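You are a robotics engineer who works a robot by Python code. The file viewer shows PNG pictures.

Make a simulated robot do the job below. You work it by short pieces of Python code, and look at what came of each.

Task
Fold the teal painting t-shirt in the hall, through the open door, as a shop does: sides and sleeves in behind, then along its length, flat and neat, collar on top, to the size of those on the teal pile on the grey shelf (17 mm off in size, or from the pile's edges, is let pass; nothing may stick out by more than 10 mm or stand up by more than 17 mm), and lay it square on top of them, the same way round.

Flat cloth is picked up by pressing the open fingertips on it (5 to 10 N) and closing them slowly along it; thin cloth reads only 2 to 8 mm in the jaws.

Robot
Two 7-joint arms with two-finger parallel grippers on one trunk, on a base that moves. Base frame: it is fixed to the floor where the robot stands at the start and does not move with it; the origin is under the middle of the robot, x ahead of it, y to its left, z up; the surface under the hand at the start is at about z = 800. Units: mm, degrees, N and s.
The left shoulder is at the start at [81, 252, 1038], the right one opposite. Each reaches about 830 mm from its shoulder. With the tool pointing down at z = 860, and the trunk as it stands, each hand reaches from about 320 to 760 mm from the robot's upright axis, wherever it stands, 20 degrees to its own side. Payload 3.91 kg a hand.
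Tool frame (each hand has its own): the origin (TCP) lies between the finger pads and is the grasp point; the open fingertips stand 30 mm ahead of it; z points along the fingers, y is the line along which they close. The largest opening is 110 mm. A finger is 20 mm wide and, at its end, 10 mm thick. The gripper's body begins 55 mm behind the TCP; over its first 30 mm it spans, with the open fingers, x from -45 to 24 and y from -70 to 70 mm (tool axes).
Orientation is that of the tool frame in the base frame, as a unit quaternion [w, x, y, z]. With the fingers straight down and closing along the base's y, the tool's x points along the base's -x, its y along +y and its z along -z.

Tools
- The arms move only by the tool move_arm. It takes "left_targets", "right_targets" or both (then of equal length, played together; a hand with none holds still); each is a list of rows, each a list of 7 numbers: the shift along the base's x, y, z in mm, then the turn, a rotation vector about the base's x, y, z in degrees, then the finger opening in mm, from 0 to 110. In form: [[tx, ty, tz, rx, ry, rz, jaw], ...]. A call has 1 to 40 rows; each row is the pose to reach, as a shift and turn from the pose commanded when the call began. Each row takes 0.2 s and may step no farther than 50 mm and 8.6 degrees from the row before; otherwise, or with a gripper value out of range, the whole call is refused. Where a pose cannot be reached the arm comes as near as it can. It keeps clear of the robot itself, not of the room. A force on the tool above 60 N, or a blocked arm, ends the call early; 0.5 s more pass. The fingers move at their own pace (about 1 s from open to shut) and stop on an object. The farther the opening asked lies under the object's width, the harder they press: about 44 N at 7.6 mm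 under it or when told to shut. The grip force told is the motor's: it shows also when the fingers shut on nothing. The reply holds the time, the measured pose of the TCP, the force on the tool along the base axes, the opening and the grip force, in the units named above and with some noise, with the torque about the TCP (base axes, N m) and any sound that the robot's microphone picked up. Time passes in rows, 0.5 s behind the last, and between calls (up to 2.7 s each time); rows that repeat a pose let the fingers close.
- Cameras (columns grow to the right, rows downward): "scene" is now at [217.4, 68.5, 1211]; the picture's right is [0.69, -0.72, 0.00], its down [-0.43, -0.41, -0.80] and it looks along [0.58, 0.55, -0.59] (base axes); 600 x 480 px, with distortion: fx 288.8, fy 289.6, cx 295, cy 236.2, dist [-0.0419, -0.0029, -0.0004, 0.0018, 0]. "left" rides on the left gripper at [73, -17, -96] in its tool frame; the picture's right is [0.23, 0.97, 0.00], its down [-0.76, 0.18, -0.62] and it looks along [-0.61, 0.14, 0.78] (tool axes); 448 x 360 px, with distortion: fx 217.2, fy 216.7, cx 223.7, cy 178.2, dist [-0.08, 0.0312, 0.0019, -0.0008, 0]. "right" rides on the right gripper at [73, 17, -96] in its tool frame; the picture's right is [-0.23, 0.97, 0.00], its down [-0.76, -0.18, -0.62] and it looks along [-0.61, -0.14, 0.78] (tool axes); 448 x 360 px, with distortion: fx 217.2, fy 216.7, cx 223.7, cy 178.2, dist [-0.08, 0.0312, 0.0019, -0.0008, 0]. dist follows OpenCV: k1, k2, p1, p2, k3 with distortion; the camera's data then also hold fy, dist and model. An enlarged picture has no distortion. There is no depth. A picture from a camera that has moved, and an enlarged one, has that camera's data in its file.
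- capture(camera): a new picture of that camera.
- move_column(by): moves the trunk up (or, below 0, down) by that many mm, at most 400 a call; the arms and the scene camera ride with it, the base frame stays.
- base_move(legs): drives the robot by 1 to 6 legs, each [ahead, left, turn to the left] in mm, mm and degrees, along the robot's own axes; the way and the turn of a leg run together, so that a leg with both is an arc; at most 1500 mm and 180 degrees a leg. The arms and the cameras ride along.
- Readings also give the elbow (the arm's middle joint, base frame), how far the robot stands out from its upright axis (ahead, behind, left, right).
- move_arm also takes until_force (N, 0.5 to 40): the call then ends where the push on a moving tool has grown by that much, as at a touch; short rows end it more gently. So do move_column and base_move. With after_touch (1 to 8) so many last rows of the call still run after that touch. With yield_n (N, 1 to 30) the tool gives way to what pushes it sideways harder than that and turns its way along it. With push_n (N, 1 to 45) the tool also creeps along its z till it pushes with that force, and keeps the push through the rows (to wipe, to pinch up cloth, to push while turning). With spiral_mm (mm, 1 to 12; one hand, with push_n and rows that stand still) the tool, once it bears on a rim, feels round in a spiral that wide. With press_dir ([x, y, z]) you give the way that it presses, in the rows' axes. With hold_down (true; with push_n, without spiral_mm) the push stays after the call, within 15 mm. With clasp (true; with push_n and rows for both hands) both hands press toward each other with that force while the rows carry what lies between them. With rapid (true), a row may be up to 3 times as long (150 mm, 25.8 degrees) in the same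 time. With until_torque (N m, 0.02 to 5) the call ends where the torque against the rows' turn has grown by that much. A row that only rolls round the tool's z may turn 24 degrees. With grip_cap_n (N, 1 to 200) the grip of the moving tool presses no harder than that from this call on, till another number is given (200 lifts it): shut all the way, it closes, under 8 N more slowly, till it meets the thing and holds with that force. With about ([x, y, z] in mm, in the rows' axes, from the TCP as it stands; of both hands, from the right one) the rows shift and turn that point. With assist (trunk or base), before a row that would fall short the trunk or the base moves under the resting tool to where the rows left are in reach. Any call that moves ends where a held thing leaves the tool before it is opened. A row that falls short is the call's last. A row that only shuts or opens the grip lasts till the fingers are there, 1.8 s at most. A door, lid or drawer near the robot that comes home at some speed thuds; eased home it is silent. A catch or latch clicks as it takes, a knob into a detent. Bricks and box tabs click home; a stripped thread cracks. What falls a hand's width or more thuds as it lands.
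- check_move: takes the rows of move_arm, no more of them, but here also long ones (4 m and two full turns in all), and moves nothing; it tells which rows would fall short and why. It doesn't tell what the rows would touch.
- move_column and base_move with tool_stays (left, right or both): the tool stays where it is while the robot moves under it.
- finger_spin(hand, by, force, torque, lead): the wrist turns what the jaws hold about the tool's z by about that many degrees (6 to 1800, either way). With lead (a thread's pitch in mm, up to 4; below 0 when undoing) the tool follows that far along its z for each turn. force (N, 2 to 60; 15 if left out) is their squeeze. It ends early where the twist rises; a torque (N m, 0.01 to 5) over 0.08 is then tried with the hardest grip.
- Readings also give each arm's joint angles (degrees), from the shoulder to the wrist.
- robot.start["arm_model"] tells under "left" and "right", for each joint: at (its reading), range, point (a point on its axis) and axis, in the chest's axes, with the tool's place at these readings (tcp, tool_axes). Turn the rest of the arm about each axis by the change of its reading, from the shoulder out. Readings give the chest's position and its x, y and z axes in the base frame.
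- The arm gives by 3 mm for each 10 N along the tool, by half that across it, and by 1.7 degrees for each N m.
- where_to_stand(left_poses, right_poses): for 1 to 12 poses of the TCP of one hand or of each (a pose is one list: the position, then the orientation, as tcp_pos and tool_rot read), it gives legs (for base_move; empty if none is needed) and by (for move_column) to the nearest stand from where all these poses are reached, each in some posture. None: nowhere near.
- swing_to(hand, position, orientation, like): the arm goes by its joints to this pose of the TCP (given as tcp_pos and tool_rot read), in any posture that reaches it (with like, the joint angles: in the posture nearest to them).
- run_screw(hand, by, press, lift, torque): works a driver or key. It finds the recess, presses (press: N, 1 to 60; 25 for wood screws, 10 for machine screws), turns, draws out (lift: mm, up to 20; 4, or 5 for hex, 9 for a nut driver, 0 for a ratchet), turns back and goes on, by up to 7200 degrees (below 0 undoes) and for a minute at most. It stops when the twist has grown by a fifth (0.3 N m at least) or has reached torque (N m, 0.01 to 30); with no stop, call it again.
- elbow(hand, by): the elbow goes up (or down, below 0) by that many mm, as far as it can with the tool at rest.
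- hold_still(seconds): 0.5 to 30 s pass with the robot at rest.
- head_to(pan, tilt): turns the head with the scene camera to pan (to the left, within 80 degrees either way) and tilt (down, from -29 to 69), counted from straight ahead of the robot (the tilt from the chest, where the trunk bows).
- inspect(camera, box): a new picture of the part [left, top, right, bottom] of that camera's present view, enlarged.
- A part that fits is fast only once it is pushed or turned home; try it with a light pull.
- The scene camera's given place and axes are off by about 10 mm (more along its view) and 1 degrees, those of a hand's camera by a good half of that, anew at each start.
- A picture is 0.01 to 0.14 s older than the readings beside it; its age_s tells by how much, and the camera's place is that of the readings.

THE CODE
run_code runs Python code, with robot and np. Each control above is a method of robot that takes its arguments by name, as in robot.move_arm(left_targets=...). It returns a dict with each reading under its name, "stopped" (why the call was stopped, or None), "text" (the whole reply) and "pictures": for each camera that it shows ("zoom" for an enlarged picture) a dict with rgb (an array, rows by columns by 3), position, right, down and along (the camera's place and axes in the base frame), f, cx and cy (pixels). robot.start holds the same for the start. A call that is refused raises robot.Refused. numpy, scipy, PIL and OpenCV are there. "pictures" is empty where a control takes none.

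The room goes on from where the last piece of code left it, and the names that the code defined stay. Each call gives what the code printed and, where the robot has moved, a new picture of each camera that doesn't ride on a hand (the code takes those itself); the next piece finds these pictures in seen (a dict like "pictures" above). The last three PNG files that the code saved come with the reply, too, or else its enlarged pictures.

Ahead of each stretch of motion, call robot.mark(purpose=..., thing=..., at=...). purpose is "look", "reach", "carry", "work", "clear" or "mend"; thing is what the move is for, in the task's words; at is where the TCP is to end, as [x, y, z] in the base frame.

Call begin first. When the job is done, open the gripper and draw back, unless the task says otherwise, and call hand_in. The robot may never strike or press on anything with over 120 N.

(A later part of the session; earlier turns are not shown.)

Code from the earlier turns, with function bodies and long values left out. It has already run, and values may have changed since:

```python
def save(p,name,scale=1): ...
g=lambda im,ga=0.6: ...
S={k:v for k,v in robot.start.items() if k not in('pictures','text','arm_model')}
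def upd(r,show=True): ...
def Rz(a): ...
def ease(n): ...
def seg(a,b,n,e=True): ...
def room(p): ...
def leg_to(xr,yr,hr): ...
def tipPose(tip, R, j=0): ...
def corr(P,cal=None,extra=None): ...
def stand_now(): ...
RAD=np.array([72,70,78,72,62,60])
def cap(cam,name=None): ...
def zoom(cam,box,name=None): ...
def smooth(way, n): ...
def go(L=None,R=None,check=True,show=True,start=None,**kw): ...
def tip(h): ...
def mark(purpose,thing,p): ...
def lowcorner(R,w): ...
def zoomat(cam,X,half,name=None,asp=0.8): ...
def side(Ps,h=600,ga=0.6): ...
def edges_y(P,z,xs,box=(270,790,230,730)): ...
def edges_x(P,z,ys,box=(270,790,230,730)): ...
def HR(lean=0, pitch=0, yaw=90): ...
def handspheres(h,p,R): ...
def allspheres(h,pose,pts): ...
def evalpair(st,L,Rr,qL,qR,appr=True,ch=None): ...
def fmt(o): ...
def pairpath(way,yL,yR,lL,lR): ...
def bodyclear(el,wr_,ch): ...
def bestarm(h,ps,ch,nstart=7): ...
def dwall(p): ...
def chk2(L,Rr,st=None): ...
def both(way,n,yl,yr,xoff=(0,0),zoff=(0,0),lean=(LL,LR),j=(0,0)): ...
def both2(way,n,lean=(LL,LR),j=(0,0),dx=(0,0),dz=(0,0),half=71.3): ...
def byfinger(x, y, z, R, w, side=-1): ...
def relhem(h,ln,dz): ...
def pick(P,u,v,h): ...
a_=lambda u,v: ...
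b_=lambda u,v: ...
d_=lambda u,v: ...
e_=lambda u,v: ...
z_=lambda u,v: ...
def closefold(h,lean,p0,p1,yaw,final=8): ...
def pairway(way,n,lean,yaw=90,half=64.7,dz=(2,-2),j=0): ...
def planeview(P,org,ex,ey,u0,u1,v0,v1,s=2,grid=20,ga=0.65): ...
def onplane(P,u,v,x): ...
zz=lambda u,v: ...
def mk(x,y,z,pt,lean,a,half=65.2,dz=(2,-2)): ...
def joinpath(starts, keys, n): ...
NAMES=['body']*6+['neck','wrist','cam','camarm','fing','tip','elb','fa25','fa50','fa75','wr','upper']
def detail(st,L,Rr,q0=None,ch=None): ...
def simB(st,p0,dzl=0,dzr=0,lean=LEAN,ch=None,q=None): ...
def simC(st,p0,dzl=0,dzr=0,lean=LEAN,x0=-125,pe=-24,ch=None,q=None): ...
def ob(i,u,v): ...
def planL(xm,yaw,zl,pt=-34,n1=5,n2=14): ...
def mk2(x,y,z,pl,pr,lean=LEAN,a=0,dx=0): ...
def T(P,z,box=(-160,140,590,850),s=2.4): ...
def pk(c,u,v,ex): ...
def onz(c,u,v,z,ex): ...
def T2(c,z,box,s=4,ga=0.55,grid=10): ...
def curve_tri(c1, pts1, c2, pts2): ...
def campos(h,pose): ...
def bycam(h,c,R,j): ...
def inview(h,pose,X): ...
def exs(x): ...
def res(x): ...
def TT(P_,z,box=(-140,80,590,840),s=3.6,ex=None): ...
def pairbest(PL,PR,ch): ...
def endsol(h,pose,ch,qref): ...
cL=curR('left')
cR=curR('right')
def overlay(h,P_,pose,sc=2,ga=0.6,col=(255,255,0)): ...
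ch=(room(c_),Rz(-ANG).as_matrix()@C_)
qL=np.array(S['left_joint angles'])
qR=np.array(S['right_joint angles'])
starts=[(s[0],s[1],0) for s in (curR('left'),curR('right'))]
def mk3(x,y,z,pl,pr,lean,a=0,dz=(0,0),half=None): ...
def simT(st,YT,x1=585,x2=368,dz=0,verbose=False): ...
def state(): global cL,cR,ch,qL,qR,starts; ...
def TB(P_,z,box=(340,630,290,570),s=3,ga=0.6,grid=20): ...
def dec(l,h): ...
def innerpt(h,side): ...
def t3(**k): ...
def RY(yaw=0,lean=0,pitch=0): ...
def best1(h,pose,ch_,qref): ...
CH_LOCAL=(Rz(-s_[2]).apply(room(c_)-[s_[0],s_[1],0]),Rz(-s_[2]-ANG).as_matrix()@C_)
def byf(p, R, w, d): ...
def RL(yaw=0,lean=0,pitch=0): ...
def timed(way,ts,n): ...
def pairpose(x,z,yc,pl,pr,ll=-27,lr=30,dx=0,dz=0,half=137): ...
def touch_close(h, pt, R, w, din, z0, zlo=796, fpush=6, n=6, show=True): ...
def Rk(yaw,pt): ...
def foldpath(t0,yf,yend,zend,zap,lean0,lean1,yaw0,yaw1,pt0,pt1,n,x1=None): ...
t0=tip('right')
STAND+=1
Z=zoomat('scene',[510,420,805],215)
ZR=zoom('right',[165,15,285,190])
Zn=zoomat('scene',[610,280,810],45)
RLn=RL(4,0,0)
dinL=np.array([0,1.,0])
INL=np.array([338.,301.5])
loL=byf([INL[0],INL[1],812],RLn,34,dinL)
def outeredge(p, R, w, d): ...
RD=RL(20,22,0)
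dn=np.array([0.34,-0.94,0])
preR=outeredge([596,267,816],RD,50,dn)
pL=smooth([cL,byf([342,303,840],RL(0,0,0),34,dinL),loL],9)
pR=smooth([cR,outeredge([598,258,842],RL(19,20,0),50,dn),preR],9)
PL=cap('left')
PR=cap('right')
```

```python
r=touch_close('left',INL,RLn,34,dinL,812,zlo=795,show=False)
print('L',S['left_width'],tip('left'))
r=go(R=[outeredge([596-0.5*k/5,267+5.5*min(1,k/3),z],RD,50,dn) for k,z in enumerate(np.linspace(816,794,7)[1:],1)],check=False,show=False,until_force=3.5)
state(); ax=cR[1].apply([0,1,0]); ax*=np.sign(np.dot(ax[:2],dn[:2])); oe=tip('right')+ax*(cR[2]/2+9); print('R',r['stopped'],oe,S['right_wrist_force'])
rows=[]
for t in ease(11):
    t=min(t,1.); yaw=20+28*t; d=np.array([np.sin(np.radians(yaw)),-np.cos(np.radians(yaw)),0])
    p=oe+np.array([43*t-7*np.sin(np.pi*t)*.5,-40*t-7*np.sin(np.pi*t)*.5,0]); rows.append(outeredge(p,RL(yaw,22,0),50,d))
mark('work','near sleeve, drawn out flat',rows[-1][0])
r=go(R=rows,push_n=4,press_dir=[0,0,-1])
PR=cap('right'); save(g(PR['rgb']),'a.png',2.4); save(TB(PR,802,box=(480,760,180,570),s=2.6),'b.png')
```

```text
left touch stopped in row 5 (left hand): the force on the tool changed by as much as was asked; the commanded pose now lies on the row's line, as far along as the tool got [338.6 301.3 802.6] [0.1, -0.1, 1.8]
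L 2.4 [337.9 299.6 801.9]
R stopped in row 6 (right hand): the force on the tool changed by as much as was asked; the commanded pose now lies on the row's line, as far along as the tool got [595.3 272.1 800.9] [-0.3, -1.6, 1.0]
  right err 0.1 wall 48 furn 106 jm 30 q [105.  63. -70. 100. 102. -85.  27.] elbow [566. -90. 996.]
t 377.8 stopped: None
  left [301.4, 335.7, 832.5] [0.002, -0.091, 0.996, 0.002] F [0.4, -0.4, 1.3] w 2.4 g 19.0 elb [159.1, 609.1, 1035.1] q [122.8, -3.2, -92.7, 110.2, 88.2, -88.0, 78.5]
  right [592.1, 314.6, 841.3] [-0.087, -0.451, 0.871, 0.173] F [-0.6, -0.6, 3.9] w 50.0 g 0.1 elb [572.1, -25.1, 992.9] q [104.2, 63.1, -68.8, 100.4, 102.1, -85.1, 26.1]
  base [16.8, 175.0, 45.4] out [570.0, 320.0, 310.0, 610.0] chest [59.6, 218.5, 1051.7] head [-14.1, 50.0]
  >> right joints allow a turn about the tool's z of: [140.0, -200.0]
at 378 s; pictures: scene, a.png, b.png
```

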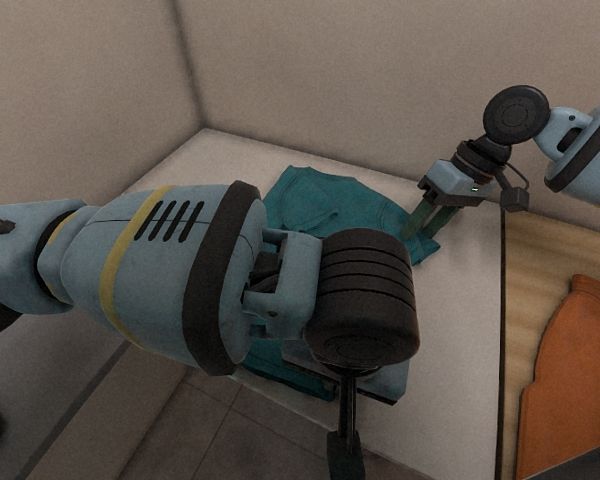

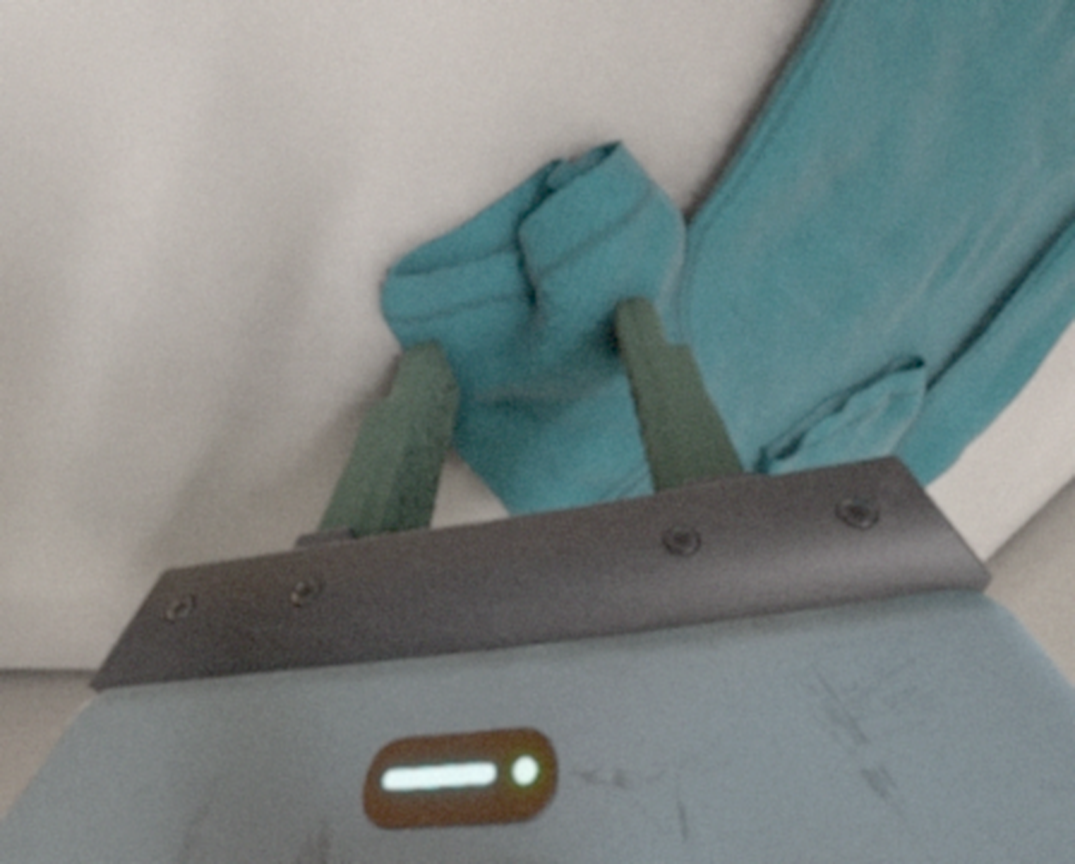

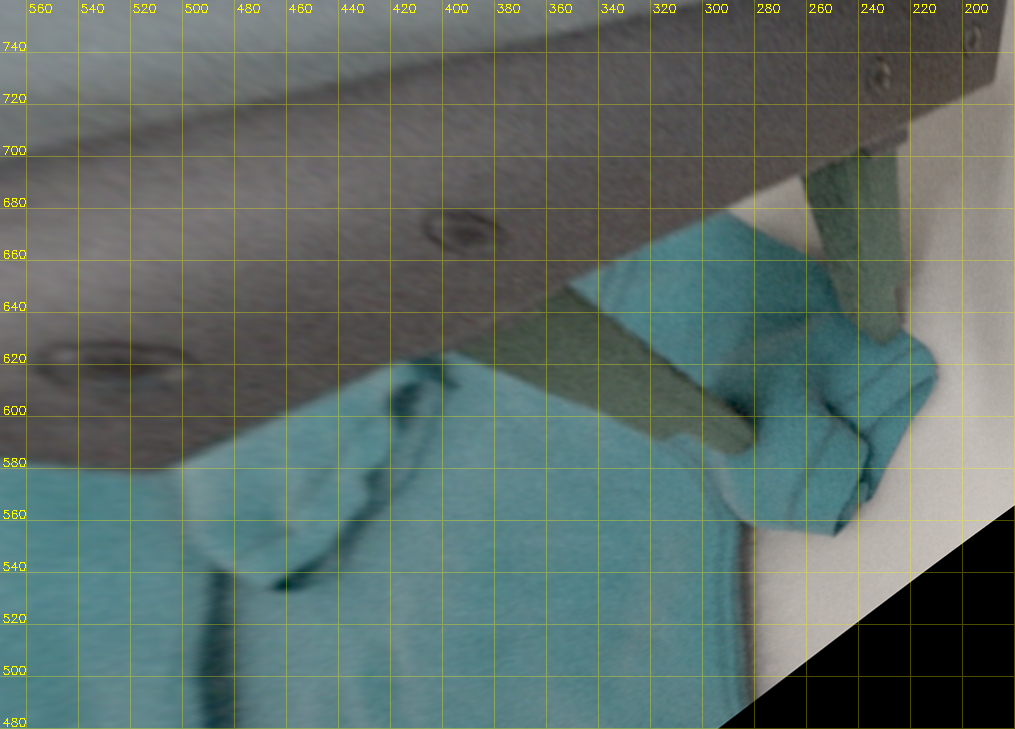

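```python
state(); d=np.array([np.sin(np.radians(48)),-np.cos(np.radians(48)),0]); ax=cR[1].apply([0,1,0]); ax*=np.sign(np.dot(ax[:2],d[:2])); oe=tip('right')+ax*(cR[2]/2+9); print(oe)
rows=[]
for t in ease(6):
    t=min(t,1.); yaw=48+8*t; d=np.array([np.sin(np.radians(yaw)),-np.cos(np.radians(yaw)),0])
    rows.append(outeredge(oe+np.array([18*t,-5*t,0]),RL(yaw,22,0),50,d))
r=go(R=rows,push_n=4,press_dir=[0,0,-1],show=False)
PR=cap('right'); save(g(PR['rgb']),'a.png',2.4); save(TB(PR,802,box=(480,760,180,570),s=2.6),'b.png')
```

```text
[639.  232.3 800.6]
  right err 0.1 wall 25 furn 106 jm 25 q [105.  61. -69.  95. 103. -90.  15.] elbow [569. -80. 993.]
at 379 s; pictures: scene, a.png, b.png
```

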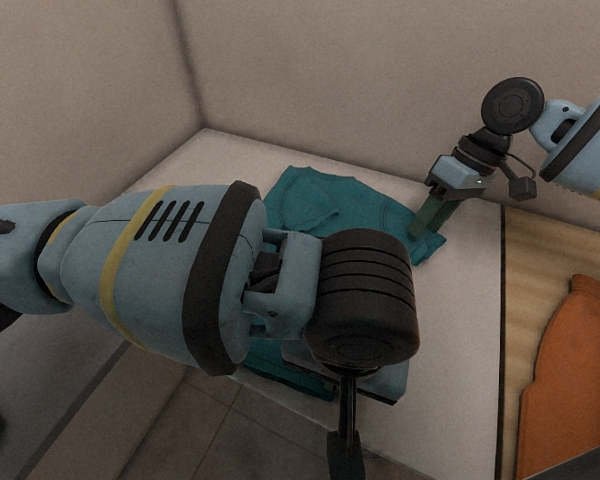

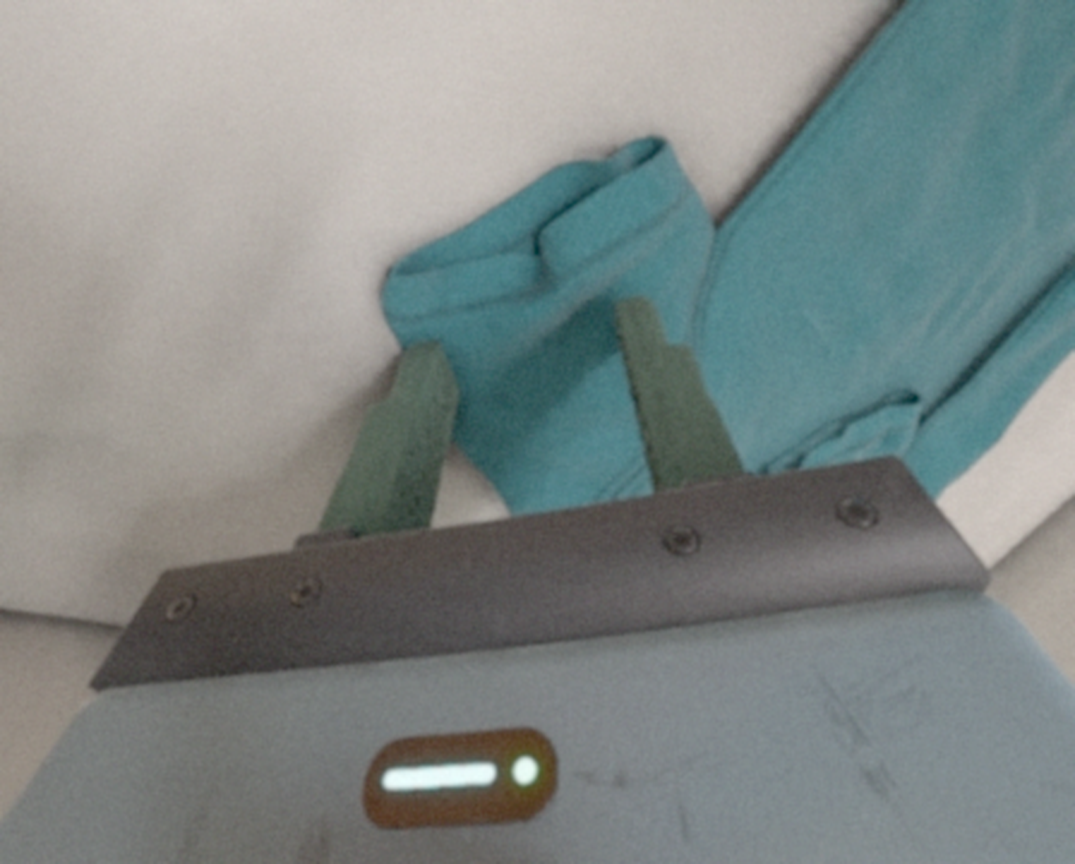

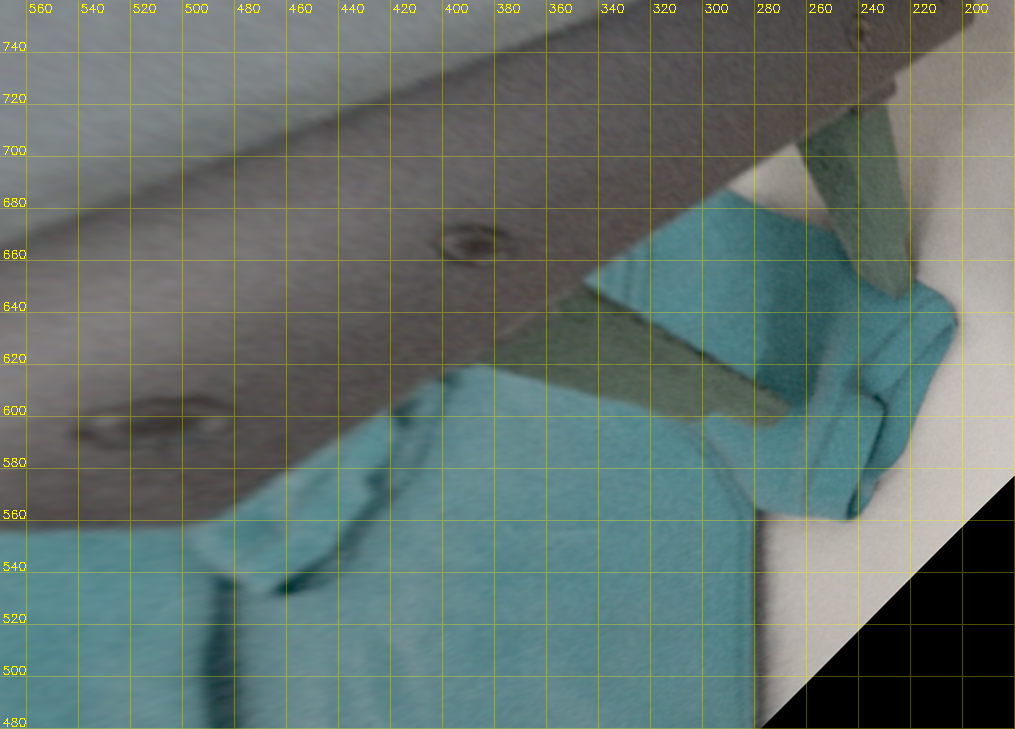

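```python
state()
RP=RL(3,0,0); dinR=np.array([0,1.,0]); INR=np.array([616.,238.])
hov=byf([INR[0],INR[1],850],RP,42,dinR)
t0=tip('right')
pR=smooth([cR,tipPose(t0+[-3,0,22],RL(48,18,0),50),hov],10)
mark('reach','near sleeve cuff of the t-shirt',byf([INR[0],INR[1],801],RP,4,dinR)[0])
r=go(R=pR,show=False)
PR=cap('right'); PL=cap('left'); Z=zoomat('scene',[640,390,805],110)
save(np.hstack([TB(PR,802,box=(500,760,180,580),s=2.4),TB(Z,804,box=(500,760,180,580),s=2.4)]),'a.png'); save(overlay('right',PR,byf([INR[0],INR[1],801],RP,42,dinR),sc=2.4),'b.png'); save(TB(PL,806,box=(280,480,260,560),s=3),'c.png')
```

```text
right err 0.1 wall 34 furn 110 jm 15 q [ 114.   63.  -73.  111.   89. -100.   84.] elbow [ 570.  -84. 1019.]
at 382 s; pictures: scene, a.png, b.png, c.png
```

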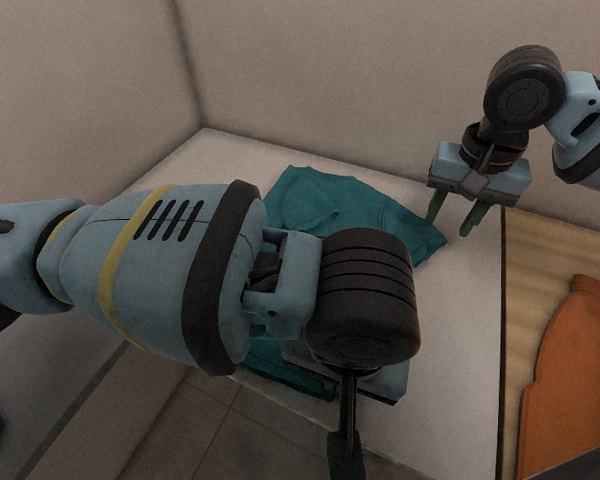

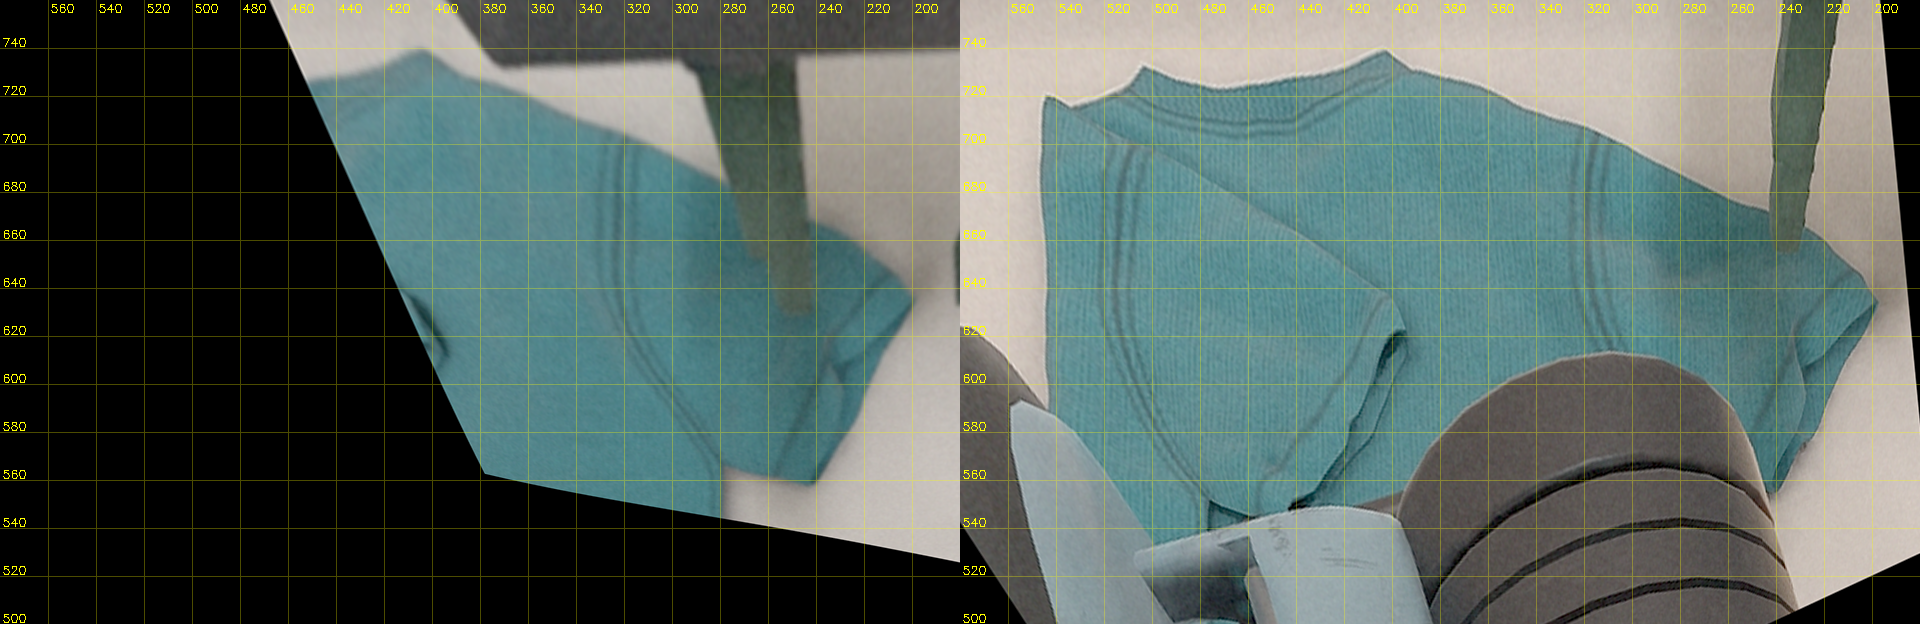

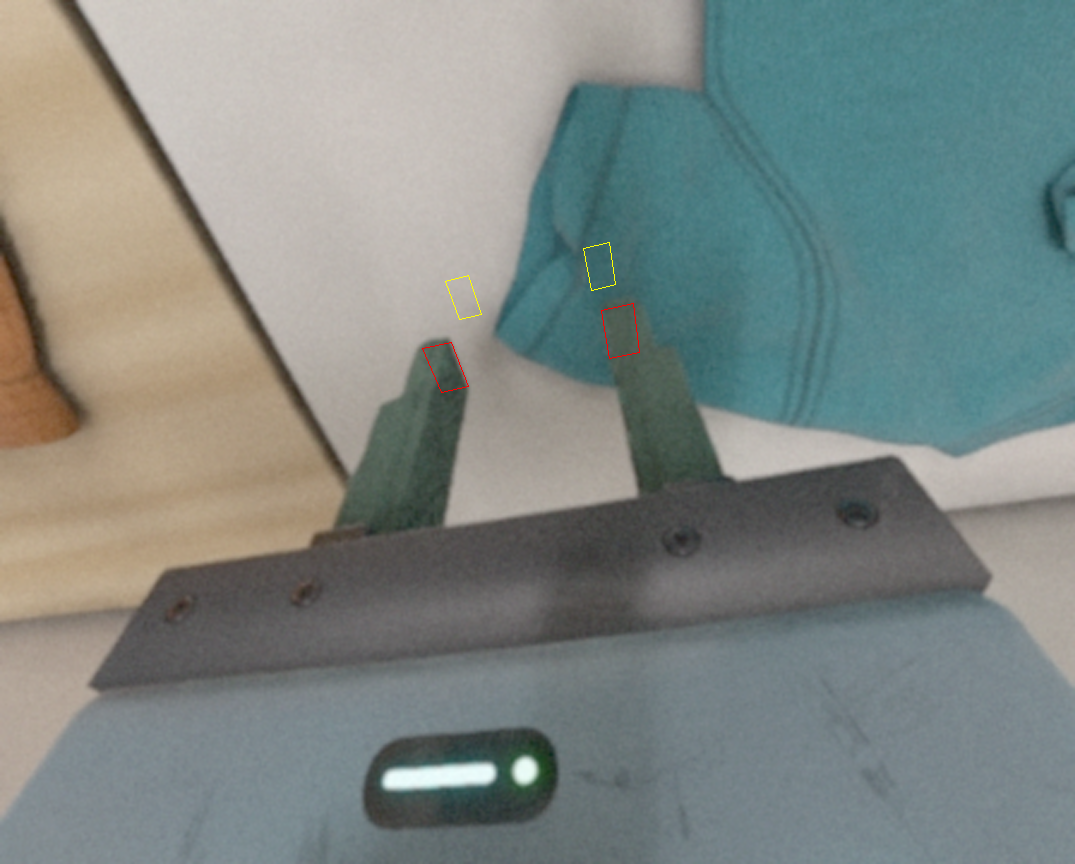

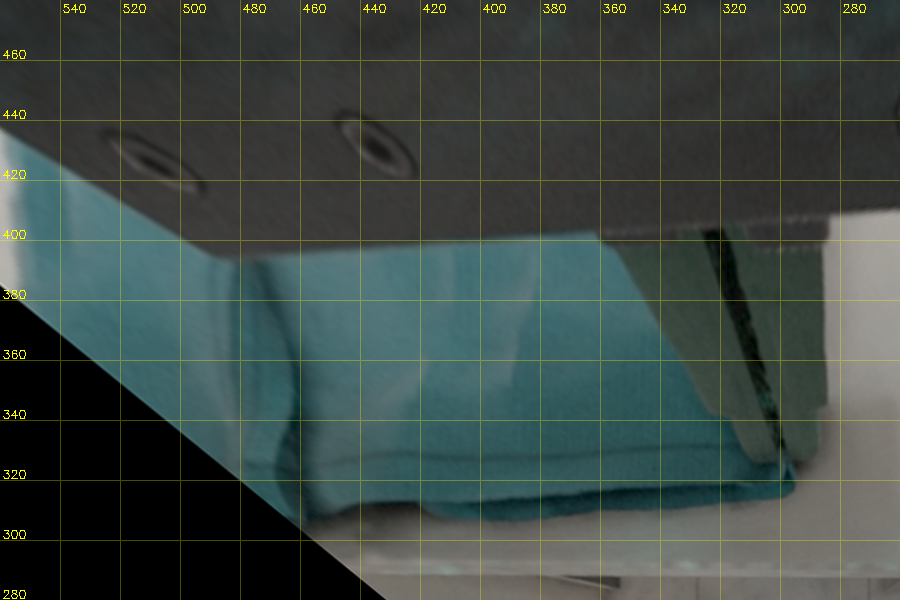

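```python
state()
for ln,pt,yw in[(-36,17,10),(-28,17,8),(-22,15,5),(-15,12,4)]:
    pL=foldpath(tip('left'),0,396,813,846,0,-36,4,4,0,0,20,332); pR=foldpath(np.array([616,234,801.]),0,490,820,905,0,ln,3,yw,0,pt,20,602)
    o=evalpair(None,[starts[0]]*3+pL,seg(cR,pR[0],3)+pR,qL,qR,False,ch); print(ln,pt,fmt(o),np.round(o['right']['q']))
```

```text
-36 17 l err 0 jm 20 wall 49 furn 17 body 62 | r err 3 jm 1 wall 107 furn 110 body 116 | pair 12 [ 121.  -20. -113.   13.   80. -108.   64.]
-28 17 l err 0 jm 20 wall 49 furn 17 body 62 | r err 0 jm 1 wall 107 furn 116 body 141 | pair 60 [ 124.   -7. -100.   38.   76. -107.   78.]
-22 15 l err 0 jm 20 wall 49 furn 17 body 62 | r err 0 jm 1 wall 107 furn 116 body 150 | pair 76 [ 123.   -2.  -93.   45.   73. -107.   82.]
-15 12 l err 0 jm 20 wall 49 furn 17 body 62 | r err 0 jm 3 wall 107 furn 116 body 162 | pair 79 [ 121.    4.  -87.   54.   73. -104.   84.]
at 382 s; pictures: none, as the robot has not moved
```

```python
state()
INR=np.array([616.,236.]); lo=byf([INR[0],INR[1],813],RP,40,dinR)
r=go(R=seg(cR,lo,4),show=False)
r=touch_close('right',INR,RP,40,dinR,813,zlo=794,n=7)
ZR=zoom('right',[160,60,280,180]); Zc=zoomat('scene',[612,232,810],30); ZL=zoom('left',[180,80,280,180])
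save(side([ZR,Zc,ZL],h=560),'a.png')
```

```text
right err 0.1 wall 106 furn 120 jm 16 q [110.  63. -75. 112.  86. -95.  84.] elbow [ 569.  -88. 1007.]
right touch stopped in row 5 (right hand): the force on the tool changed by as much as was asked; the commanded pose now lies on the row's line, as far along as the tool got [616.2 236.9 801.2] [0.0, -0.4, 1.8]
t 386.8 stopped: None
  left [301.3, 335.6, 832.6] [0.002, -0.091, 0.996, 0.002] F [0.3, -0.5, 0.9] w 2.4 g 18.4 elb [159.1, 609.1, 1035.1] q [122.9, -3.2, -92.5, 110.3, 88.3, -88.1, 78.5]
  right [585.8, 302.6, 830.5] [-0.001, -0.083, 0.997, 0.003] F [-0.1, 0.1, 7.1] w 2.8 g 44.4 elb [577.0, -5.8, 997.0] q [108.4, 60.0, -74.2, 109.7, 83.9, -94.7, 84.3]
  base [16.8, 175.0, 45.4] out [550.0, 320.0, 310.0, 600.0] chest [59.9, 218.8, 1050.8] head [-14.1, 50.0]
  >> right joints allow a turn about the tool's z of: [90.0, -250.0]
at 387 s; pictures: scene
```

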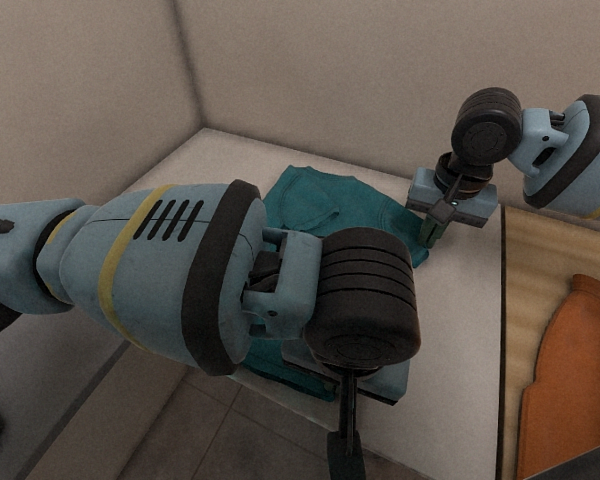

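```python
ZR=zoom('right',[160,60,280,180]); Zc=zoomat('scene',[612,232,810],30); ZL=zoom('left',[180,80,280,180])
save(side([ZR,Zc,ZL],h=540),'d.png'); print(tip('right'),tip('left'))
```

```text
[616.2 234.5 800.5] [337.5 299.5 802.6]
at 387 s; pictures: none, as the robot has not moved
```

```python
save(side([ZR,Zc,ZL],h=500),'d.png')
```

```text
at 387 s; pictures: d.png
```

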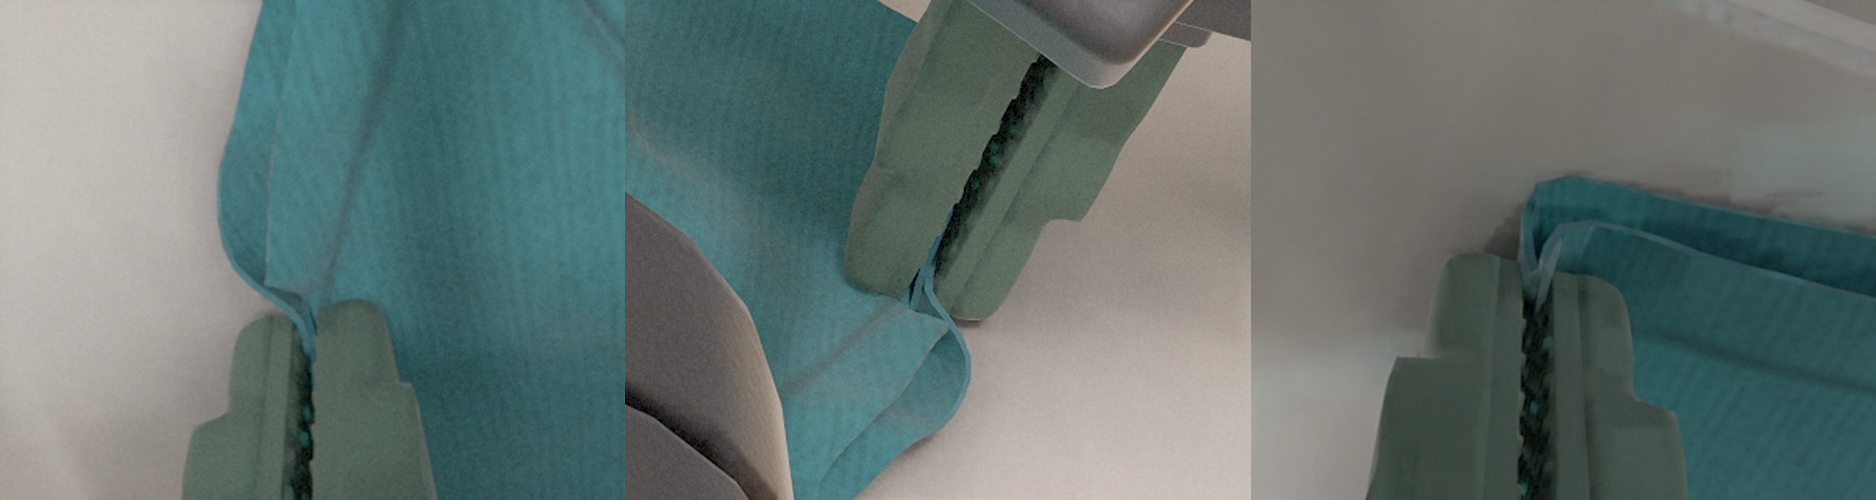

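```python
state()
pL=foldpath(tip('left'),0,393,815,846,0,-33,4,4,0,0,21,333); pR=foldpath(tip('right'),0,484,824,908,0,-26,3,7,0,17,21,603)
print(fmt(evalpair(None,pL,pR,qL,qR,False,ch)))
mark('work','near side and sleeve of the t-shirt, folded in',pR[-1][0])
r=go(L=pL,R=pR)
PR=cap('right'); PL=cap('left'); Z=zoomat('scene',[510,440,805],200)
save(TB(Z,806,box=(270,780,280,620),s=1.9),'a.png'); save(side([PL,PR],h=640),'b.png'); save(g(Z['rgb']),'c.png',1.8)
```

```text
l err 0 jm 20 wall 52 furn 25 body 62 | r err 0 jm 1 wall 108 furn 113 body 147 | pair 64
  left err 0.1 wall 52 furn 25 jm 20 q [107.  28. -78. 114. 100. -74.  47.] elbow [ 87. 705. 957.]
  right err 0.3 wall 108 furn 113 jm 1 q [ 124.   -3.  -98.   45.   75. -107.   81.] elbow [ 484.  269. 1039.]
t 391.6 stopped: None
  left [283.9, 443.9, 840.3] [0.024, -0.087, 0.955, -0.282] F [-0.4, -0.5, 0.4] w 2.4 g 19.2 elb [8.0, 708.8, 954.1] q [106.4, 27.8, -77.6, 113.9, 99.7, -75.3, 47.3]
  right [533.9, 559.3, 847.1] [0.169, -0.077, 0.961, -0.207] F [0.1, 1.8, 0.6] w 3.1 g 18.6 elb [445.1, 326.0, 1057.9] q [128.9, -4.4, -111.0, 44.3, 88.4, -102.1, 81.8]
  base [16.8, 175.0, 45.4] out [700.0, 320.0, 450.0, 310.0] chest [60.0, 218.9, 1049.7] head [-14.1, 50.0]
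  >> left joints allow a turn about the tool's z of: [220.0, -170.0]
  >> right joints allow a turn about the tool's z of: [90.0, -250.0]
at 392 s; pictures: scene, a.png, b.png, c.png
```

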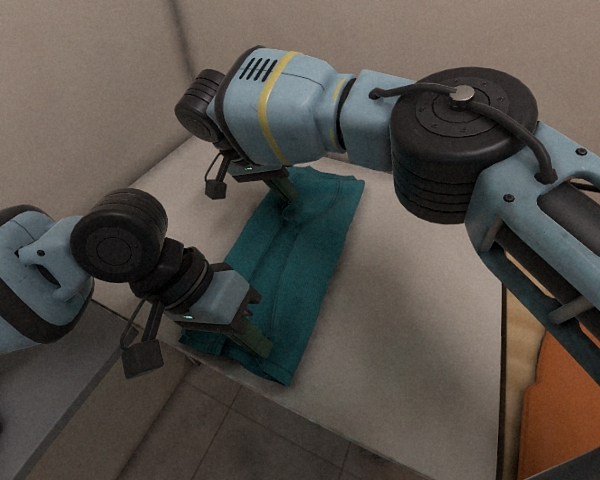

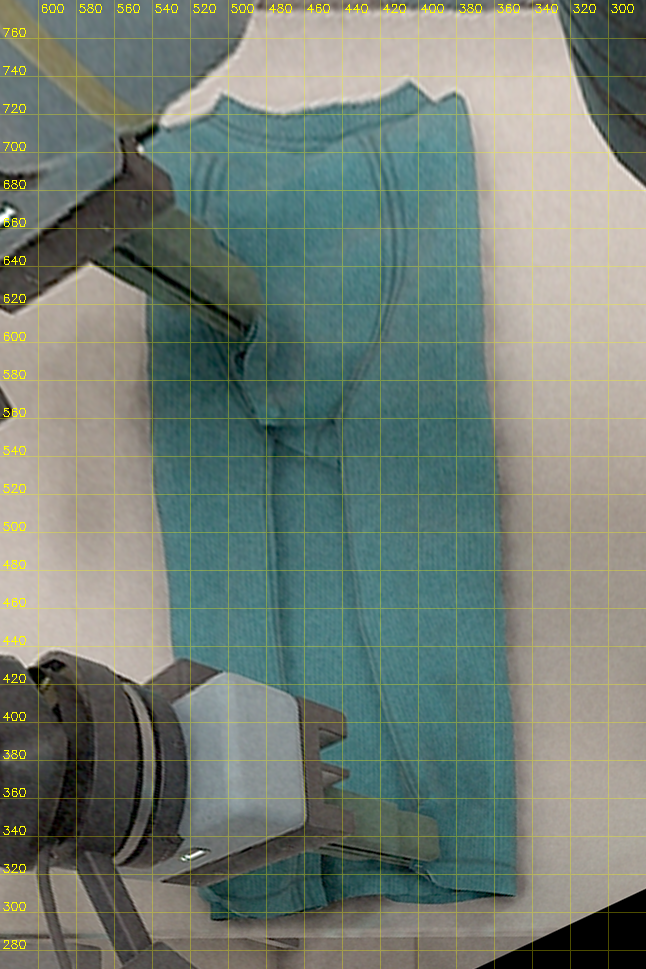

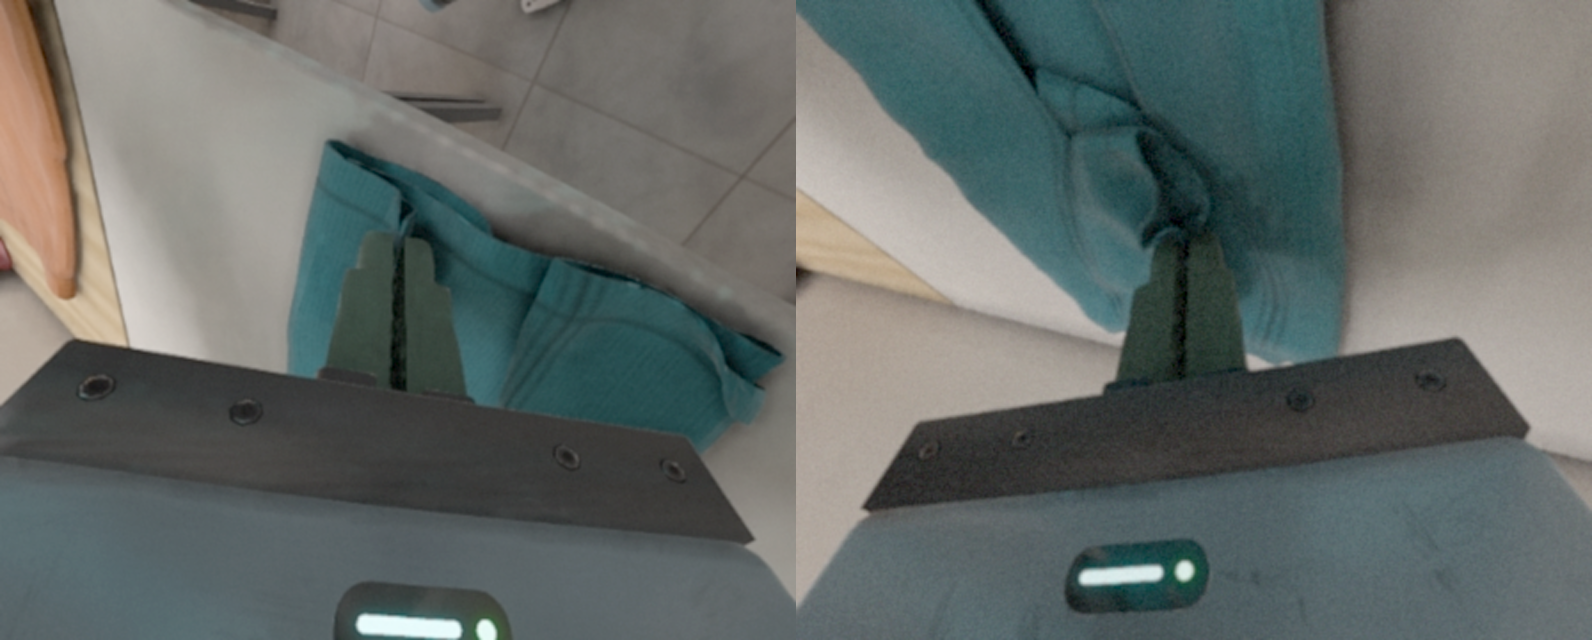

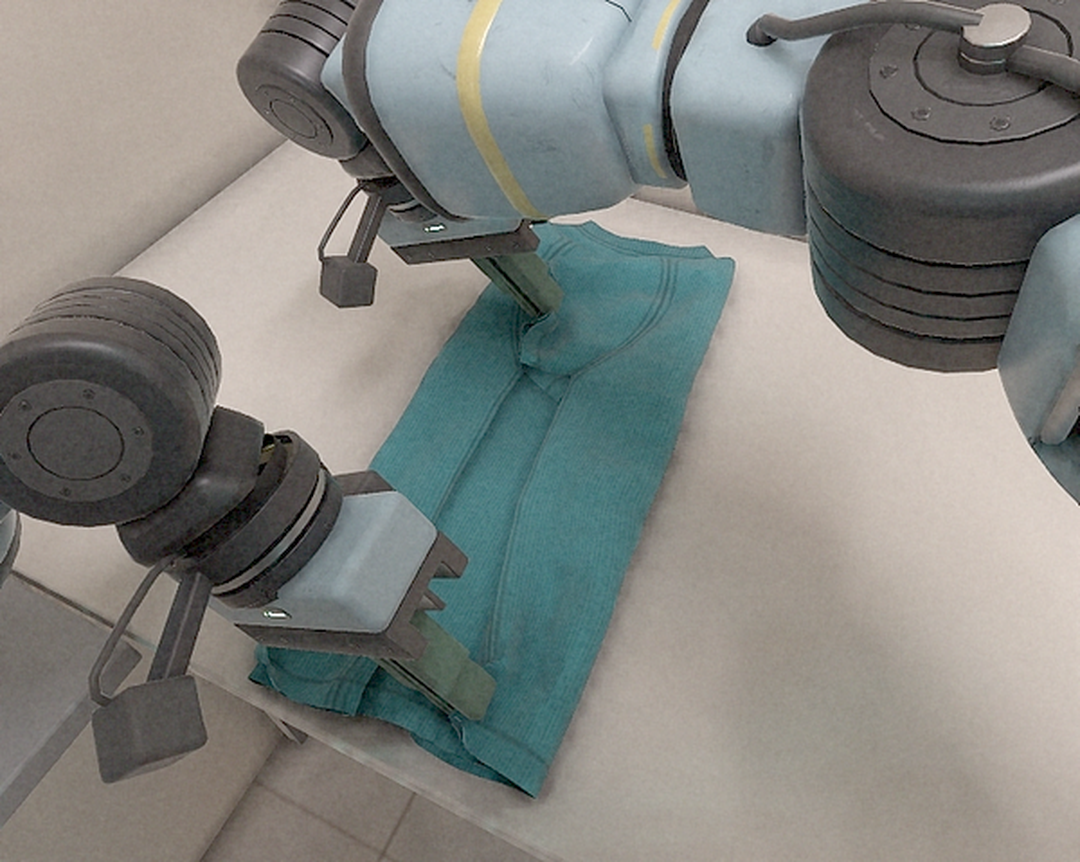

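```python
state()
tl,tr=tip('left'),tip('right')
oL=[(cL[0],cL[1],j) for j in(9,16)]; oR=[(cR[0],cR[1],j) for j in(9,16)]
wl=[oL[-1],tipPose(tl+[-1,20,8],cL[1],18),tipPose(tl+[0,38,34],RL(4,-24,0),22),tipPose([345,470,895],RL(20,-4,0),30)]
wr=[oR[-1],tipPose(tr+[0,22,5],RL(7,-20,17),18),tipPose(tr+[-4,38,36],RL(6,-8,15),24),tipPose([570,470,905],RL(10,8,8),32)]
ts=np.array([0,.25,.55,1])
pL=oL+timed(wl,ts,11); pR=oR+timed(wr,ts,11)
print(fmt(evalpair(None,pL,pR,qL,qR,False,ch)))
mark('clear','near side of the t-shirt',pR[-1][0])
r=go(L=pL,R=pR,show=False)
PR=cap('right'); PL=cap('left'); Z=zoomat('scene',[510,440,805],200)
save(np.hstack([TB(Z,808,box=(270,780,320,580),s=1.9),TB(PL,808,box=(270,780,320,580),s=1.9),TB(PR,808,box=(270,780,320,580),s=1.9)]),'a.png'); save(side([PL,PR],h=640),'b.png')
```

```text
l err 0 jm 20 wall 46 furn 22 body 135 | r err 0 jm 13 wall 148 furn 133 body 144 | pair 40
  left err 0.1 wall 46 furn 22 jm 20 q [127.  23. -81. 111.  98. -95.  70.] elbow [ 121.  696. 1064.]
  right err 0.2 wall 148 furn 133 jm 13 q [137.  25. -96.  86.  94. -83.  89.] elbow [ 566.  127. 1109.]
at 396 s; pictures: scene, a.png, b.png
```

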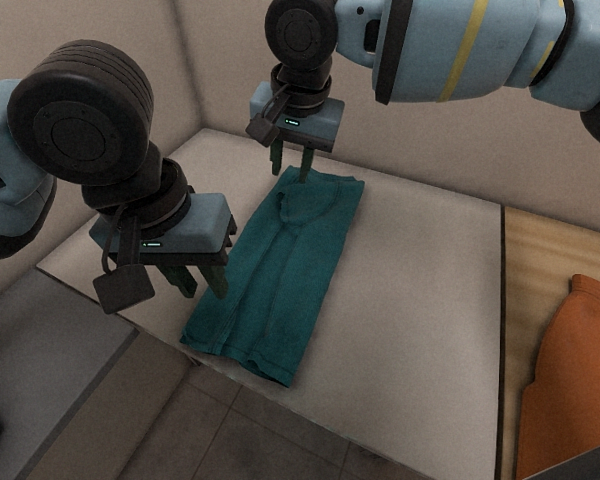

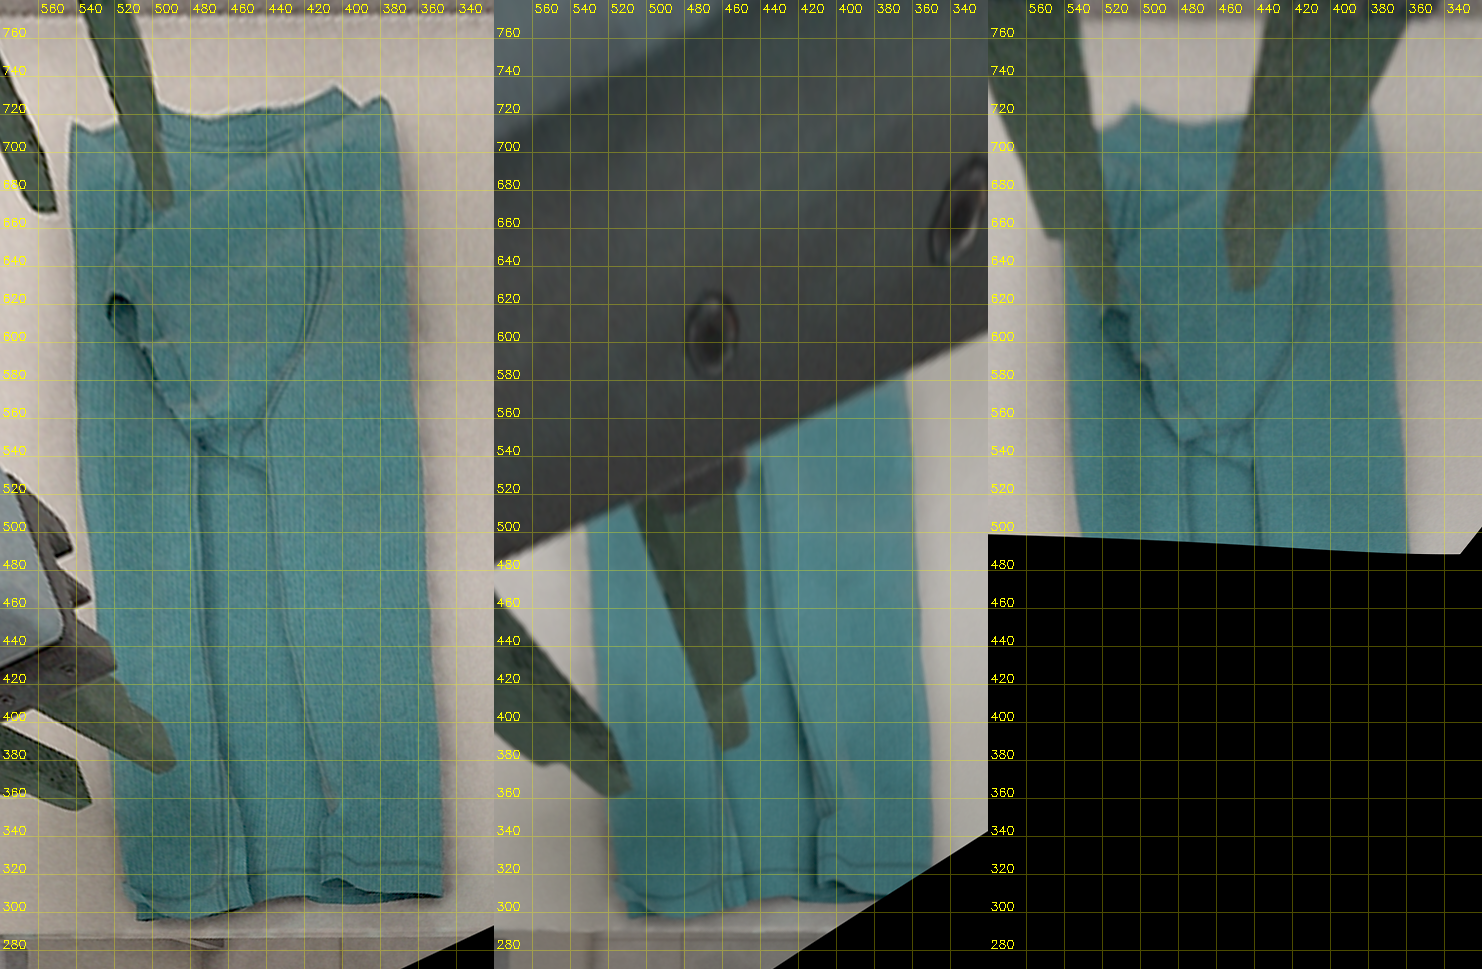

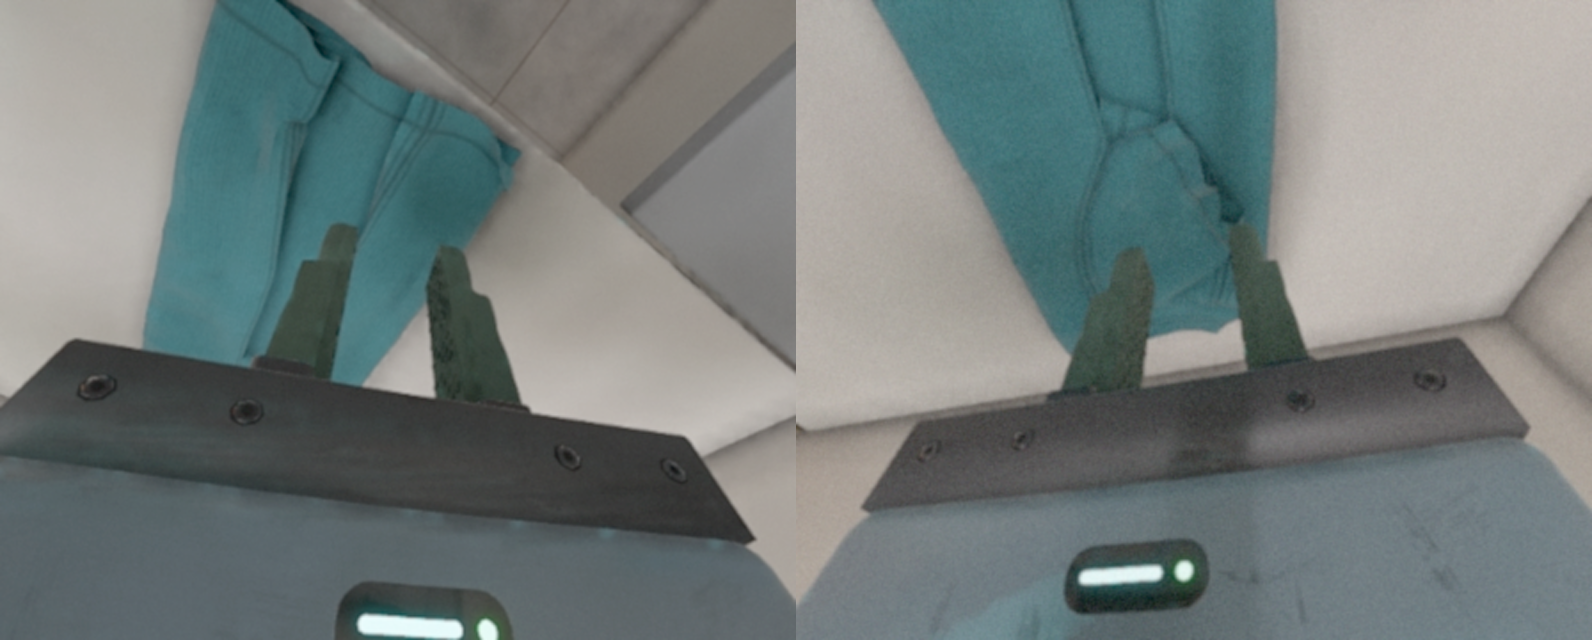

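```python
state(); print(NAMES,RAD,CH_LOCAL)
def PP(x,y,z,pl,pr,ll,lr,a=0,half=66.5,dz=0,j=0,yl=90):
    u=np.array([-np.sin(np.radians(a)),np.cos(np.radians(a)),0]); c=np.array([x,y,z],float)
    return tipPose(c+half*u+[0,0,dz],Rz(a)*HR(ll,pl,yl),j),tipPose(c-half*u,Rz(a)*HR(lr,pr),j)
def seqpair(keys,n=5):
    L_=[];R_=[]
    for a,b in zip(keys,keys[1:]): L_+=seg(a[0],b[0],n,False); R_+=seg(a[1],b[1],n,False)
    return [keys[0][0]]+L_,[keys[0][1]]+R_
import itertools,time
t0=time.time()
for st in[(-17,113,20),(0,130,14),(-10,160,12),(20,120,14),(10,160,18),(-30,170,10)]:
    for ll,lr in[(-4,9),(-6,14)]:
        keys=[PP(310,432,804,9,9,ll,lr,3.5,dz=3),PP(295,431,1000,10,14,ll,lr,3.5),PP(420,438,950,0,0,ll,lr,3.5),PP(505,443,812,-5,-5,ll,lr,3.5),PP(512,444,806,-18,-18,ll,lr,3.5,dz=3)]
        L_,R_=seqpair(keys,3); o=evalpair(st,L_,R_,qL,qR,True); print(st,ll,lr,fmt(o))
print(time.time()-t0)
```

```text
['body', 'body', 'body', 'body', 'body', 'body', 'neck', 'wrist', 'cam', 'camarm', 'fing', 'tip', 'elb', 'fa25', 'fa50', 'fa75', 'wr', 'upper'] [72 70 78 72 62 60] (array([  63.9,    0.9, 1048.9]), array([[ 0.8, -0. ,  0.6],
       [ 0. ,  1. ,  0. ],
       [-0.6,  0. ,  0.8]]))
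(-17, 113, 20) -4 9 l err 0 jm 9 wall 50 furn 88 body 170 | r err 0 jm 16 wall 139 furn 124 body 3 | pair 6
(-17, 113, 20) -6 14 l err 0 jm 9 wall 49 furn 87 body 175 | r err 0 jm 19 wall 139 furn 120 body -2 | pair 22
(0, 130, 14) -4 9 l err 0 jm 4 wall 30 furn 93 body 146 | r err 0 jm 9 wall 139 furn 123 body -17 | pair 6
(0, 130, 14) -6 14 l err 0 jm 5 wall 29 furn 93 body 152 | r err 0 jm 15 wall 139 furn 119 body -23 | pair 22
(-10, 160, 12) -4 9 l err 0 jm 2 wall 4 furn 92 body 128 | r err 0 jm 12 wall 139 furn 124 body -23 | pair 6
(-10, 160, 12) -6 14 l err 0 jm 3 wall 3 furn 91 body 133 | r err 0 jm 17 wall 139 furn 119 body -26 | pair 22
(20, 120, 14) -4 9 l err 0 jm 2 wall 38 furn 95 body 144 | r err 0 jm 10 wall 139 furn 122 body -24 | pair 6
(20, 120, 14) -6 14 l err 0 jm 2 wall 38 furn 93 body 151 | r err 0 jm 13 wall 139 furn 118 body -31 | pair 22
(10, 160, 18) -4 9 l err 0 jm 4 wall 5 furn 88 body 118 | r err 0 jm 18 wall 139 furn 122 body -33 | pair 6
(10, 160, 18) -6 14 l err 0 jm 4 wall 3 furn 87 body 123 | r err 0 jm 18 wall 139 furn 119 body -36 | pair 22
(-30, 170, 10) -4 9 l err 0 jm 4 wall -1 furn 91 body 133 | r err 0 jm 2 wall 139 furn 125 body -13 | pair 6
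(-30, 170, 10) -6 14 l err 0 jm 4 wall -3 furn 91 body 138 | r err 0 jm 11 wall 139 furn 121 body -15 | pair 22
0.4483644962310791
at 396 s; pictures: none, as the robot has not moved
```

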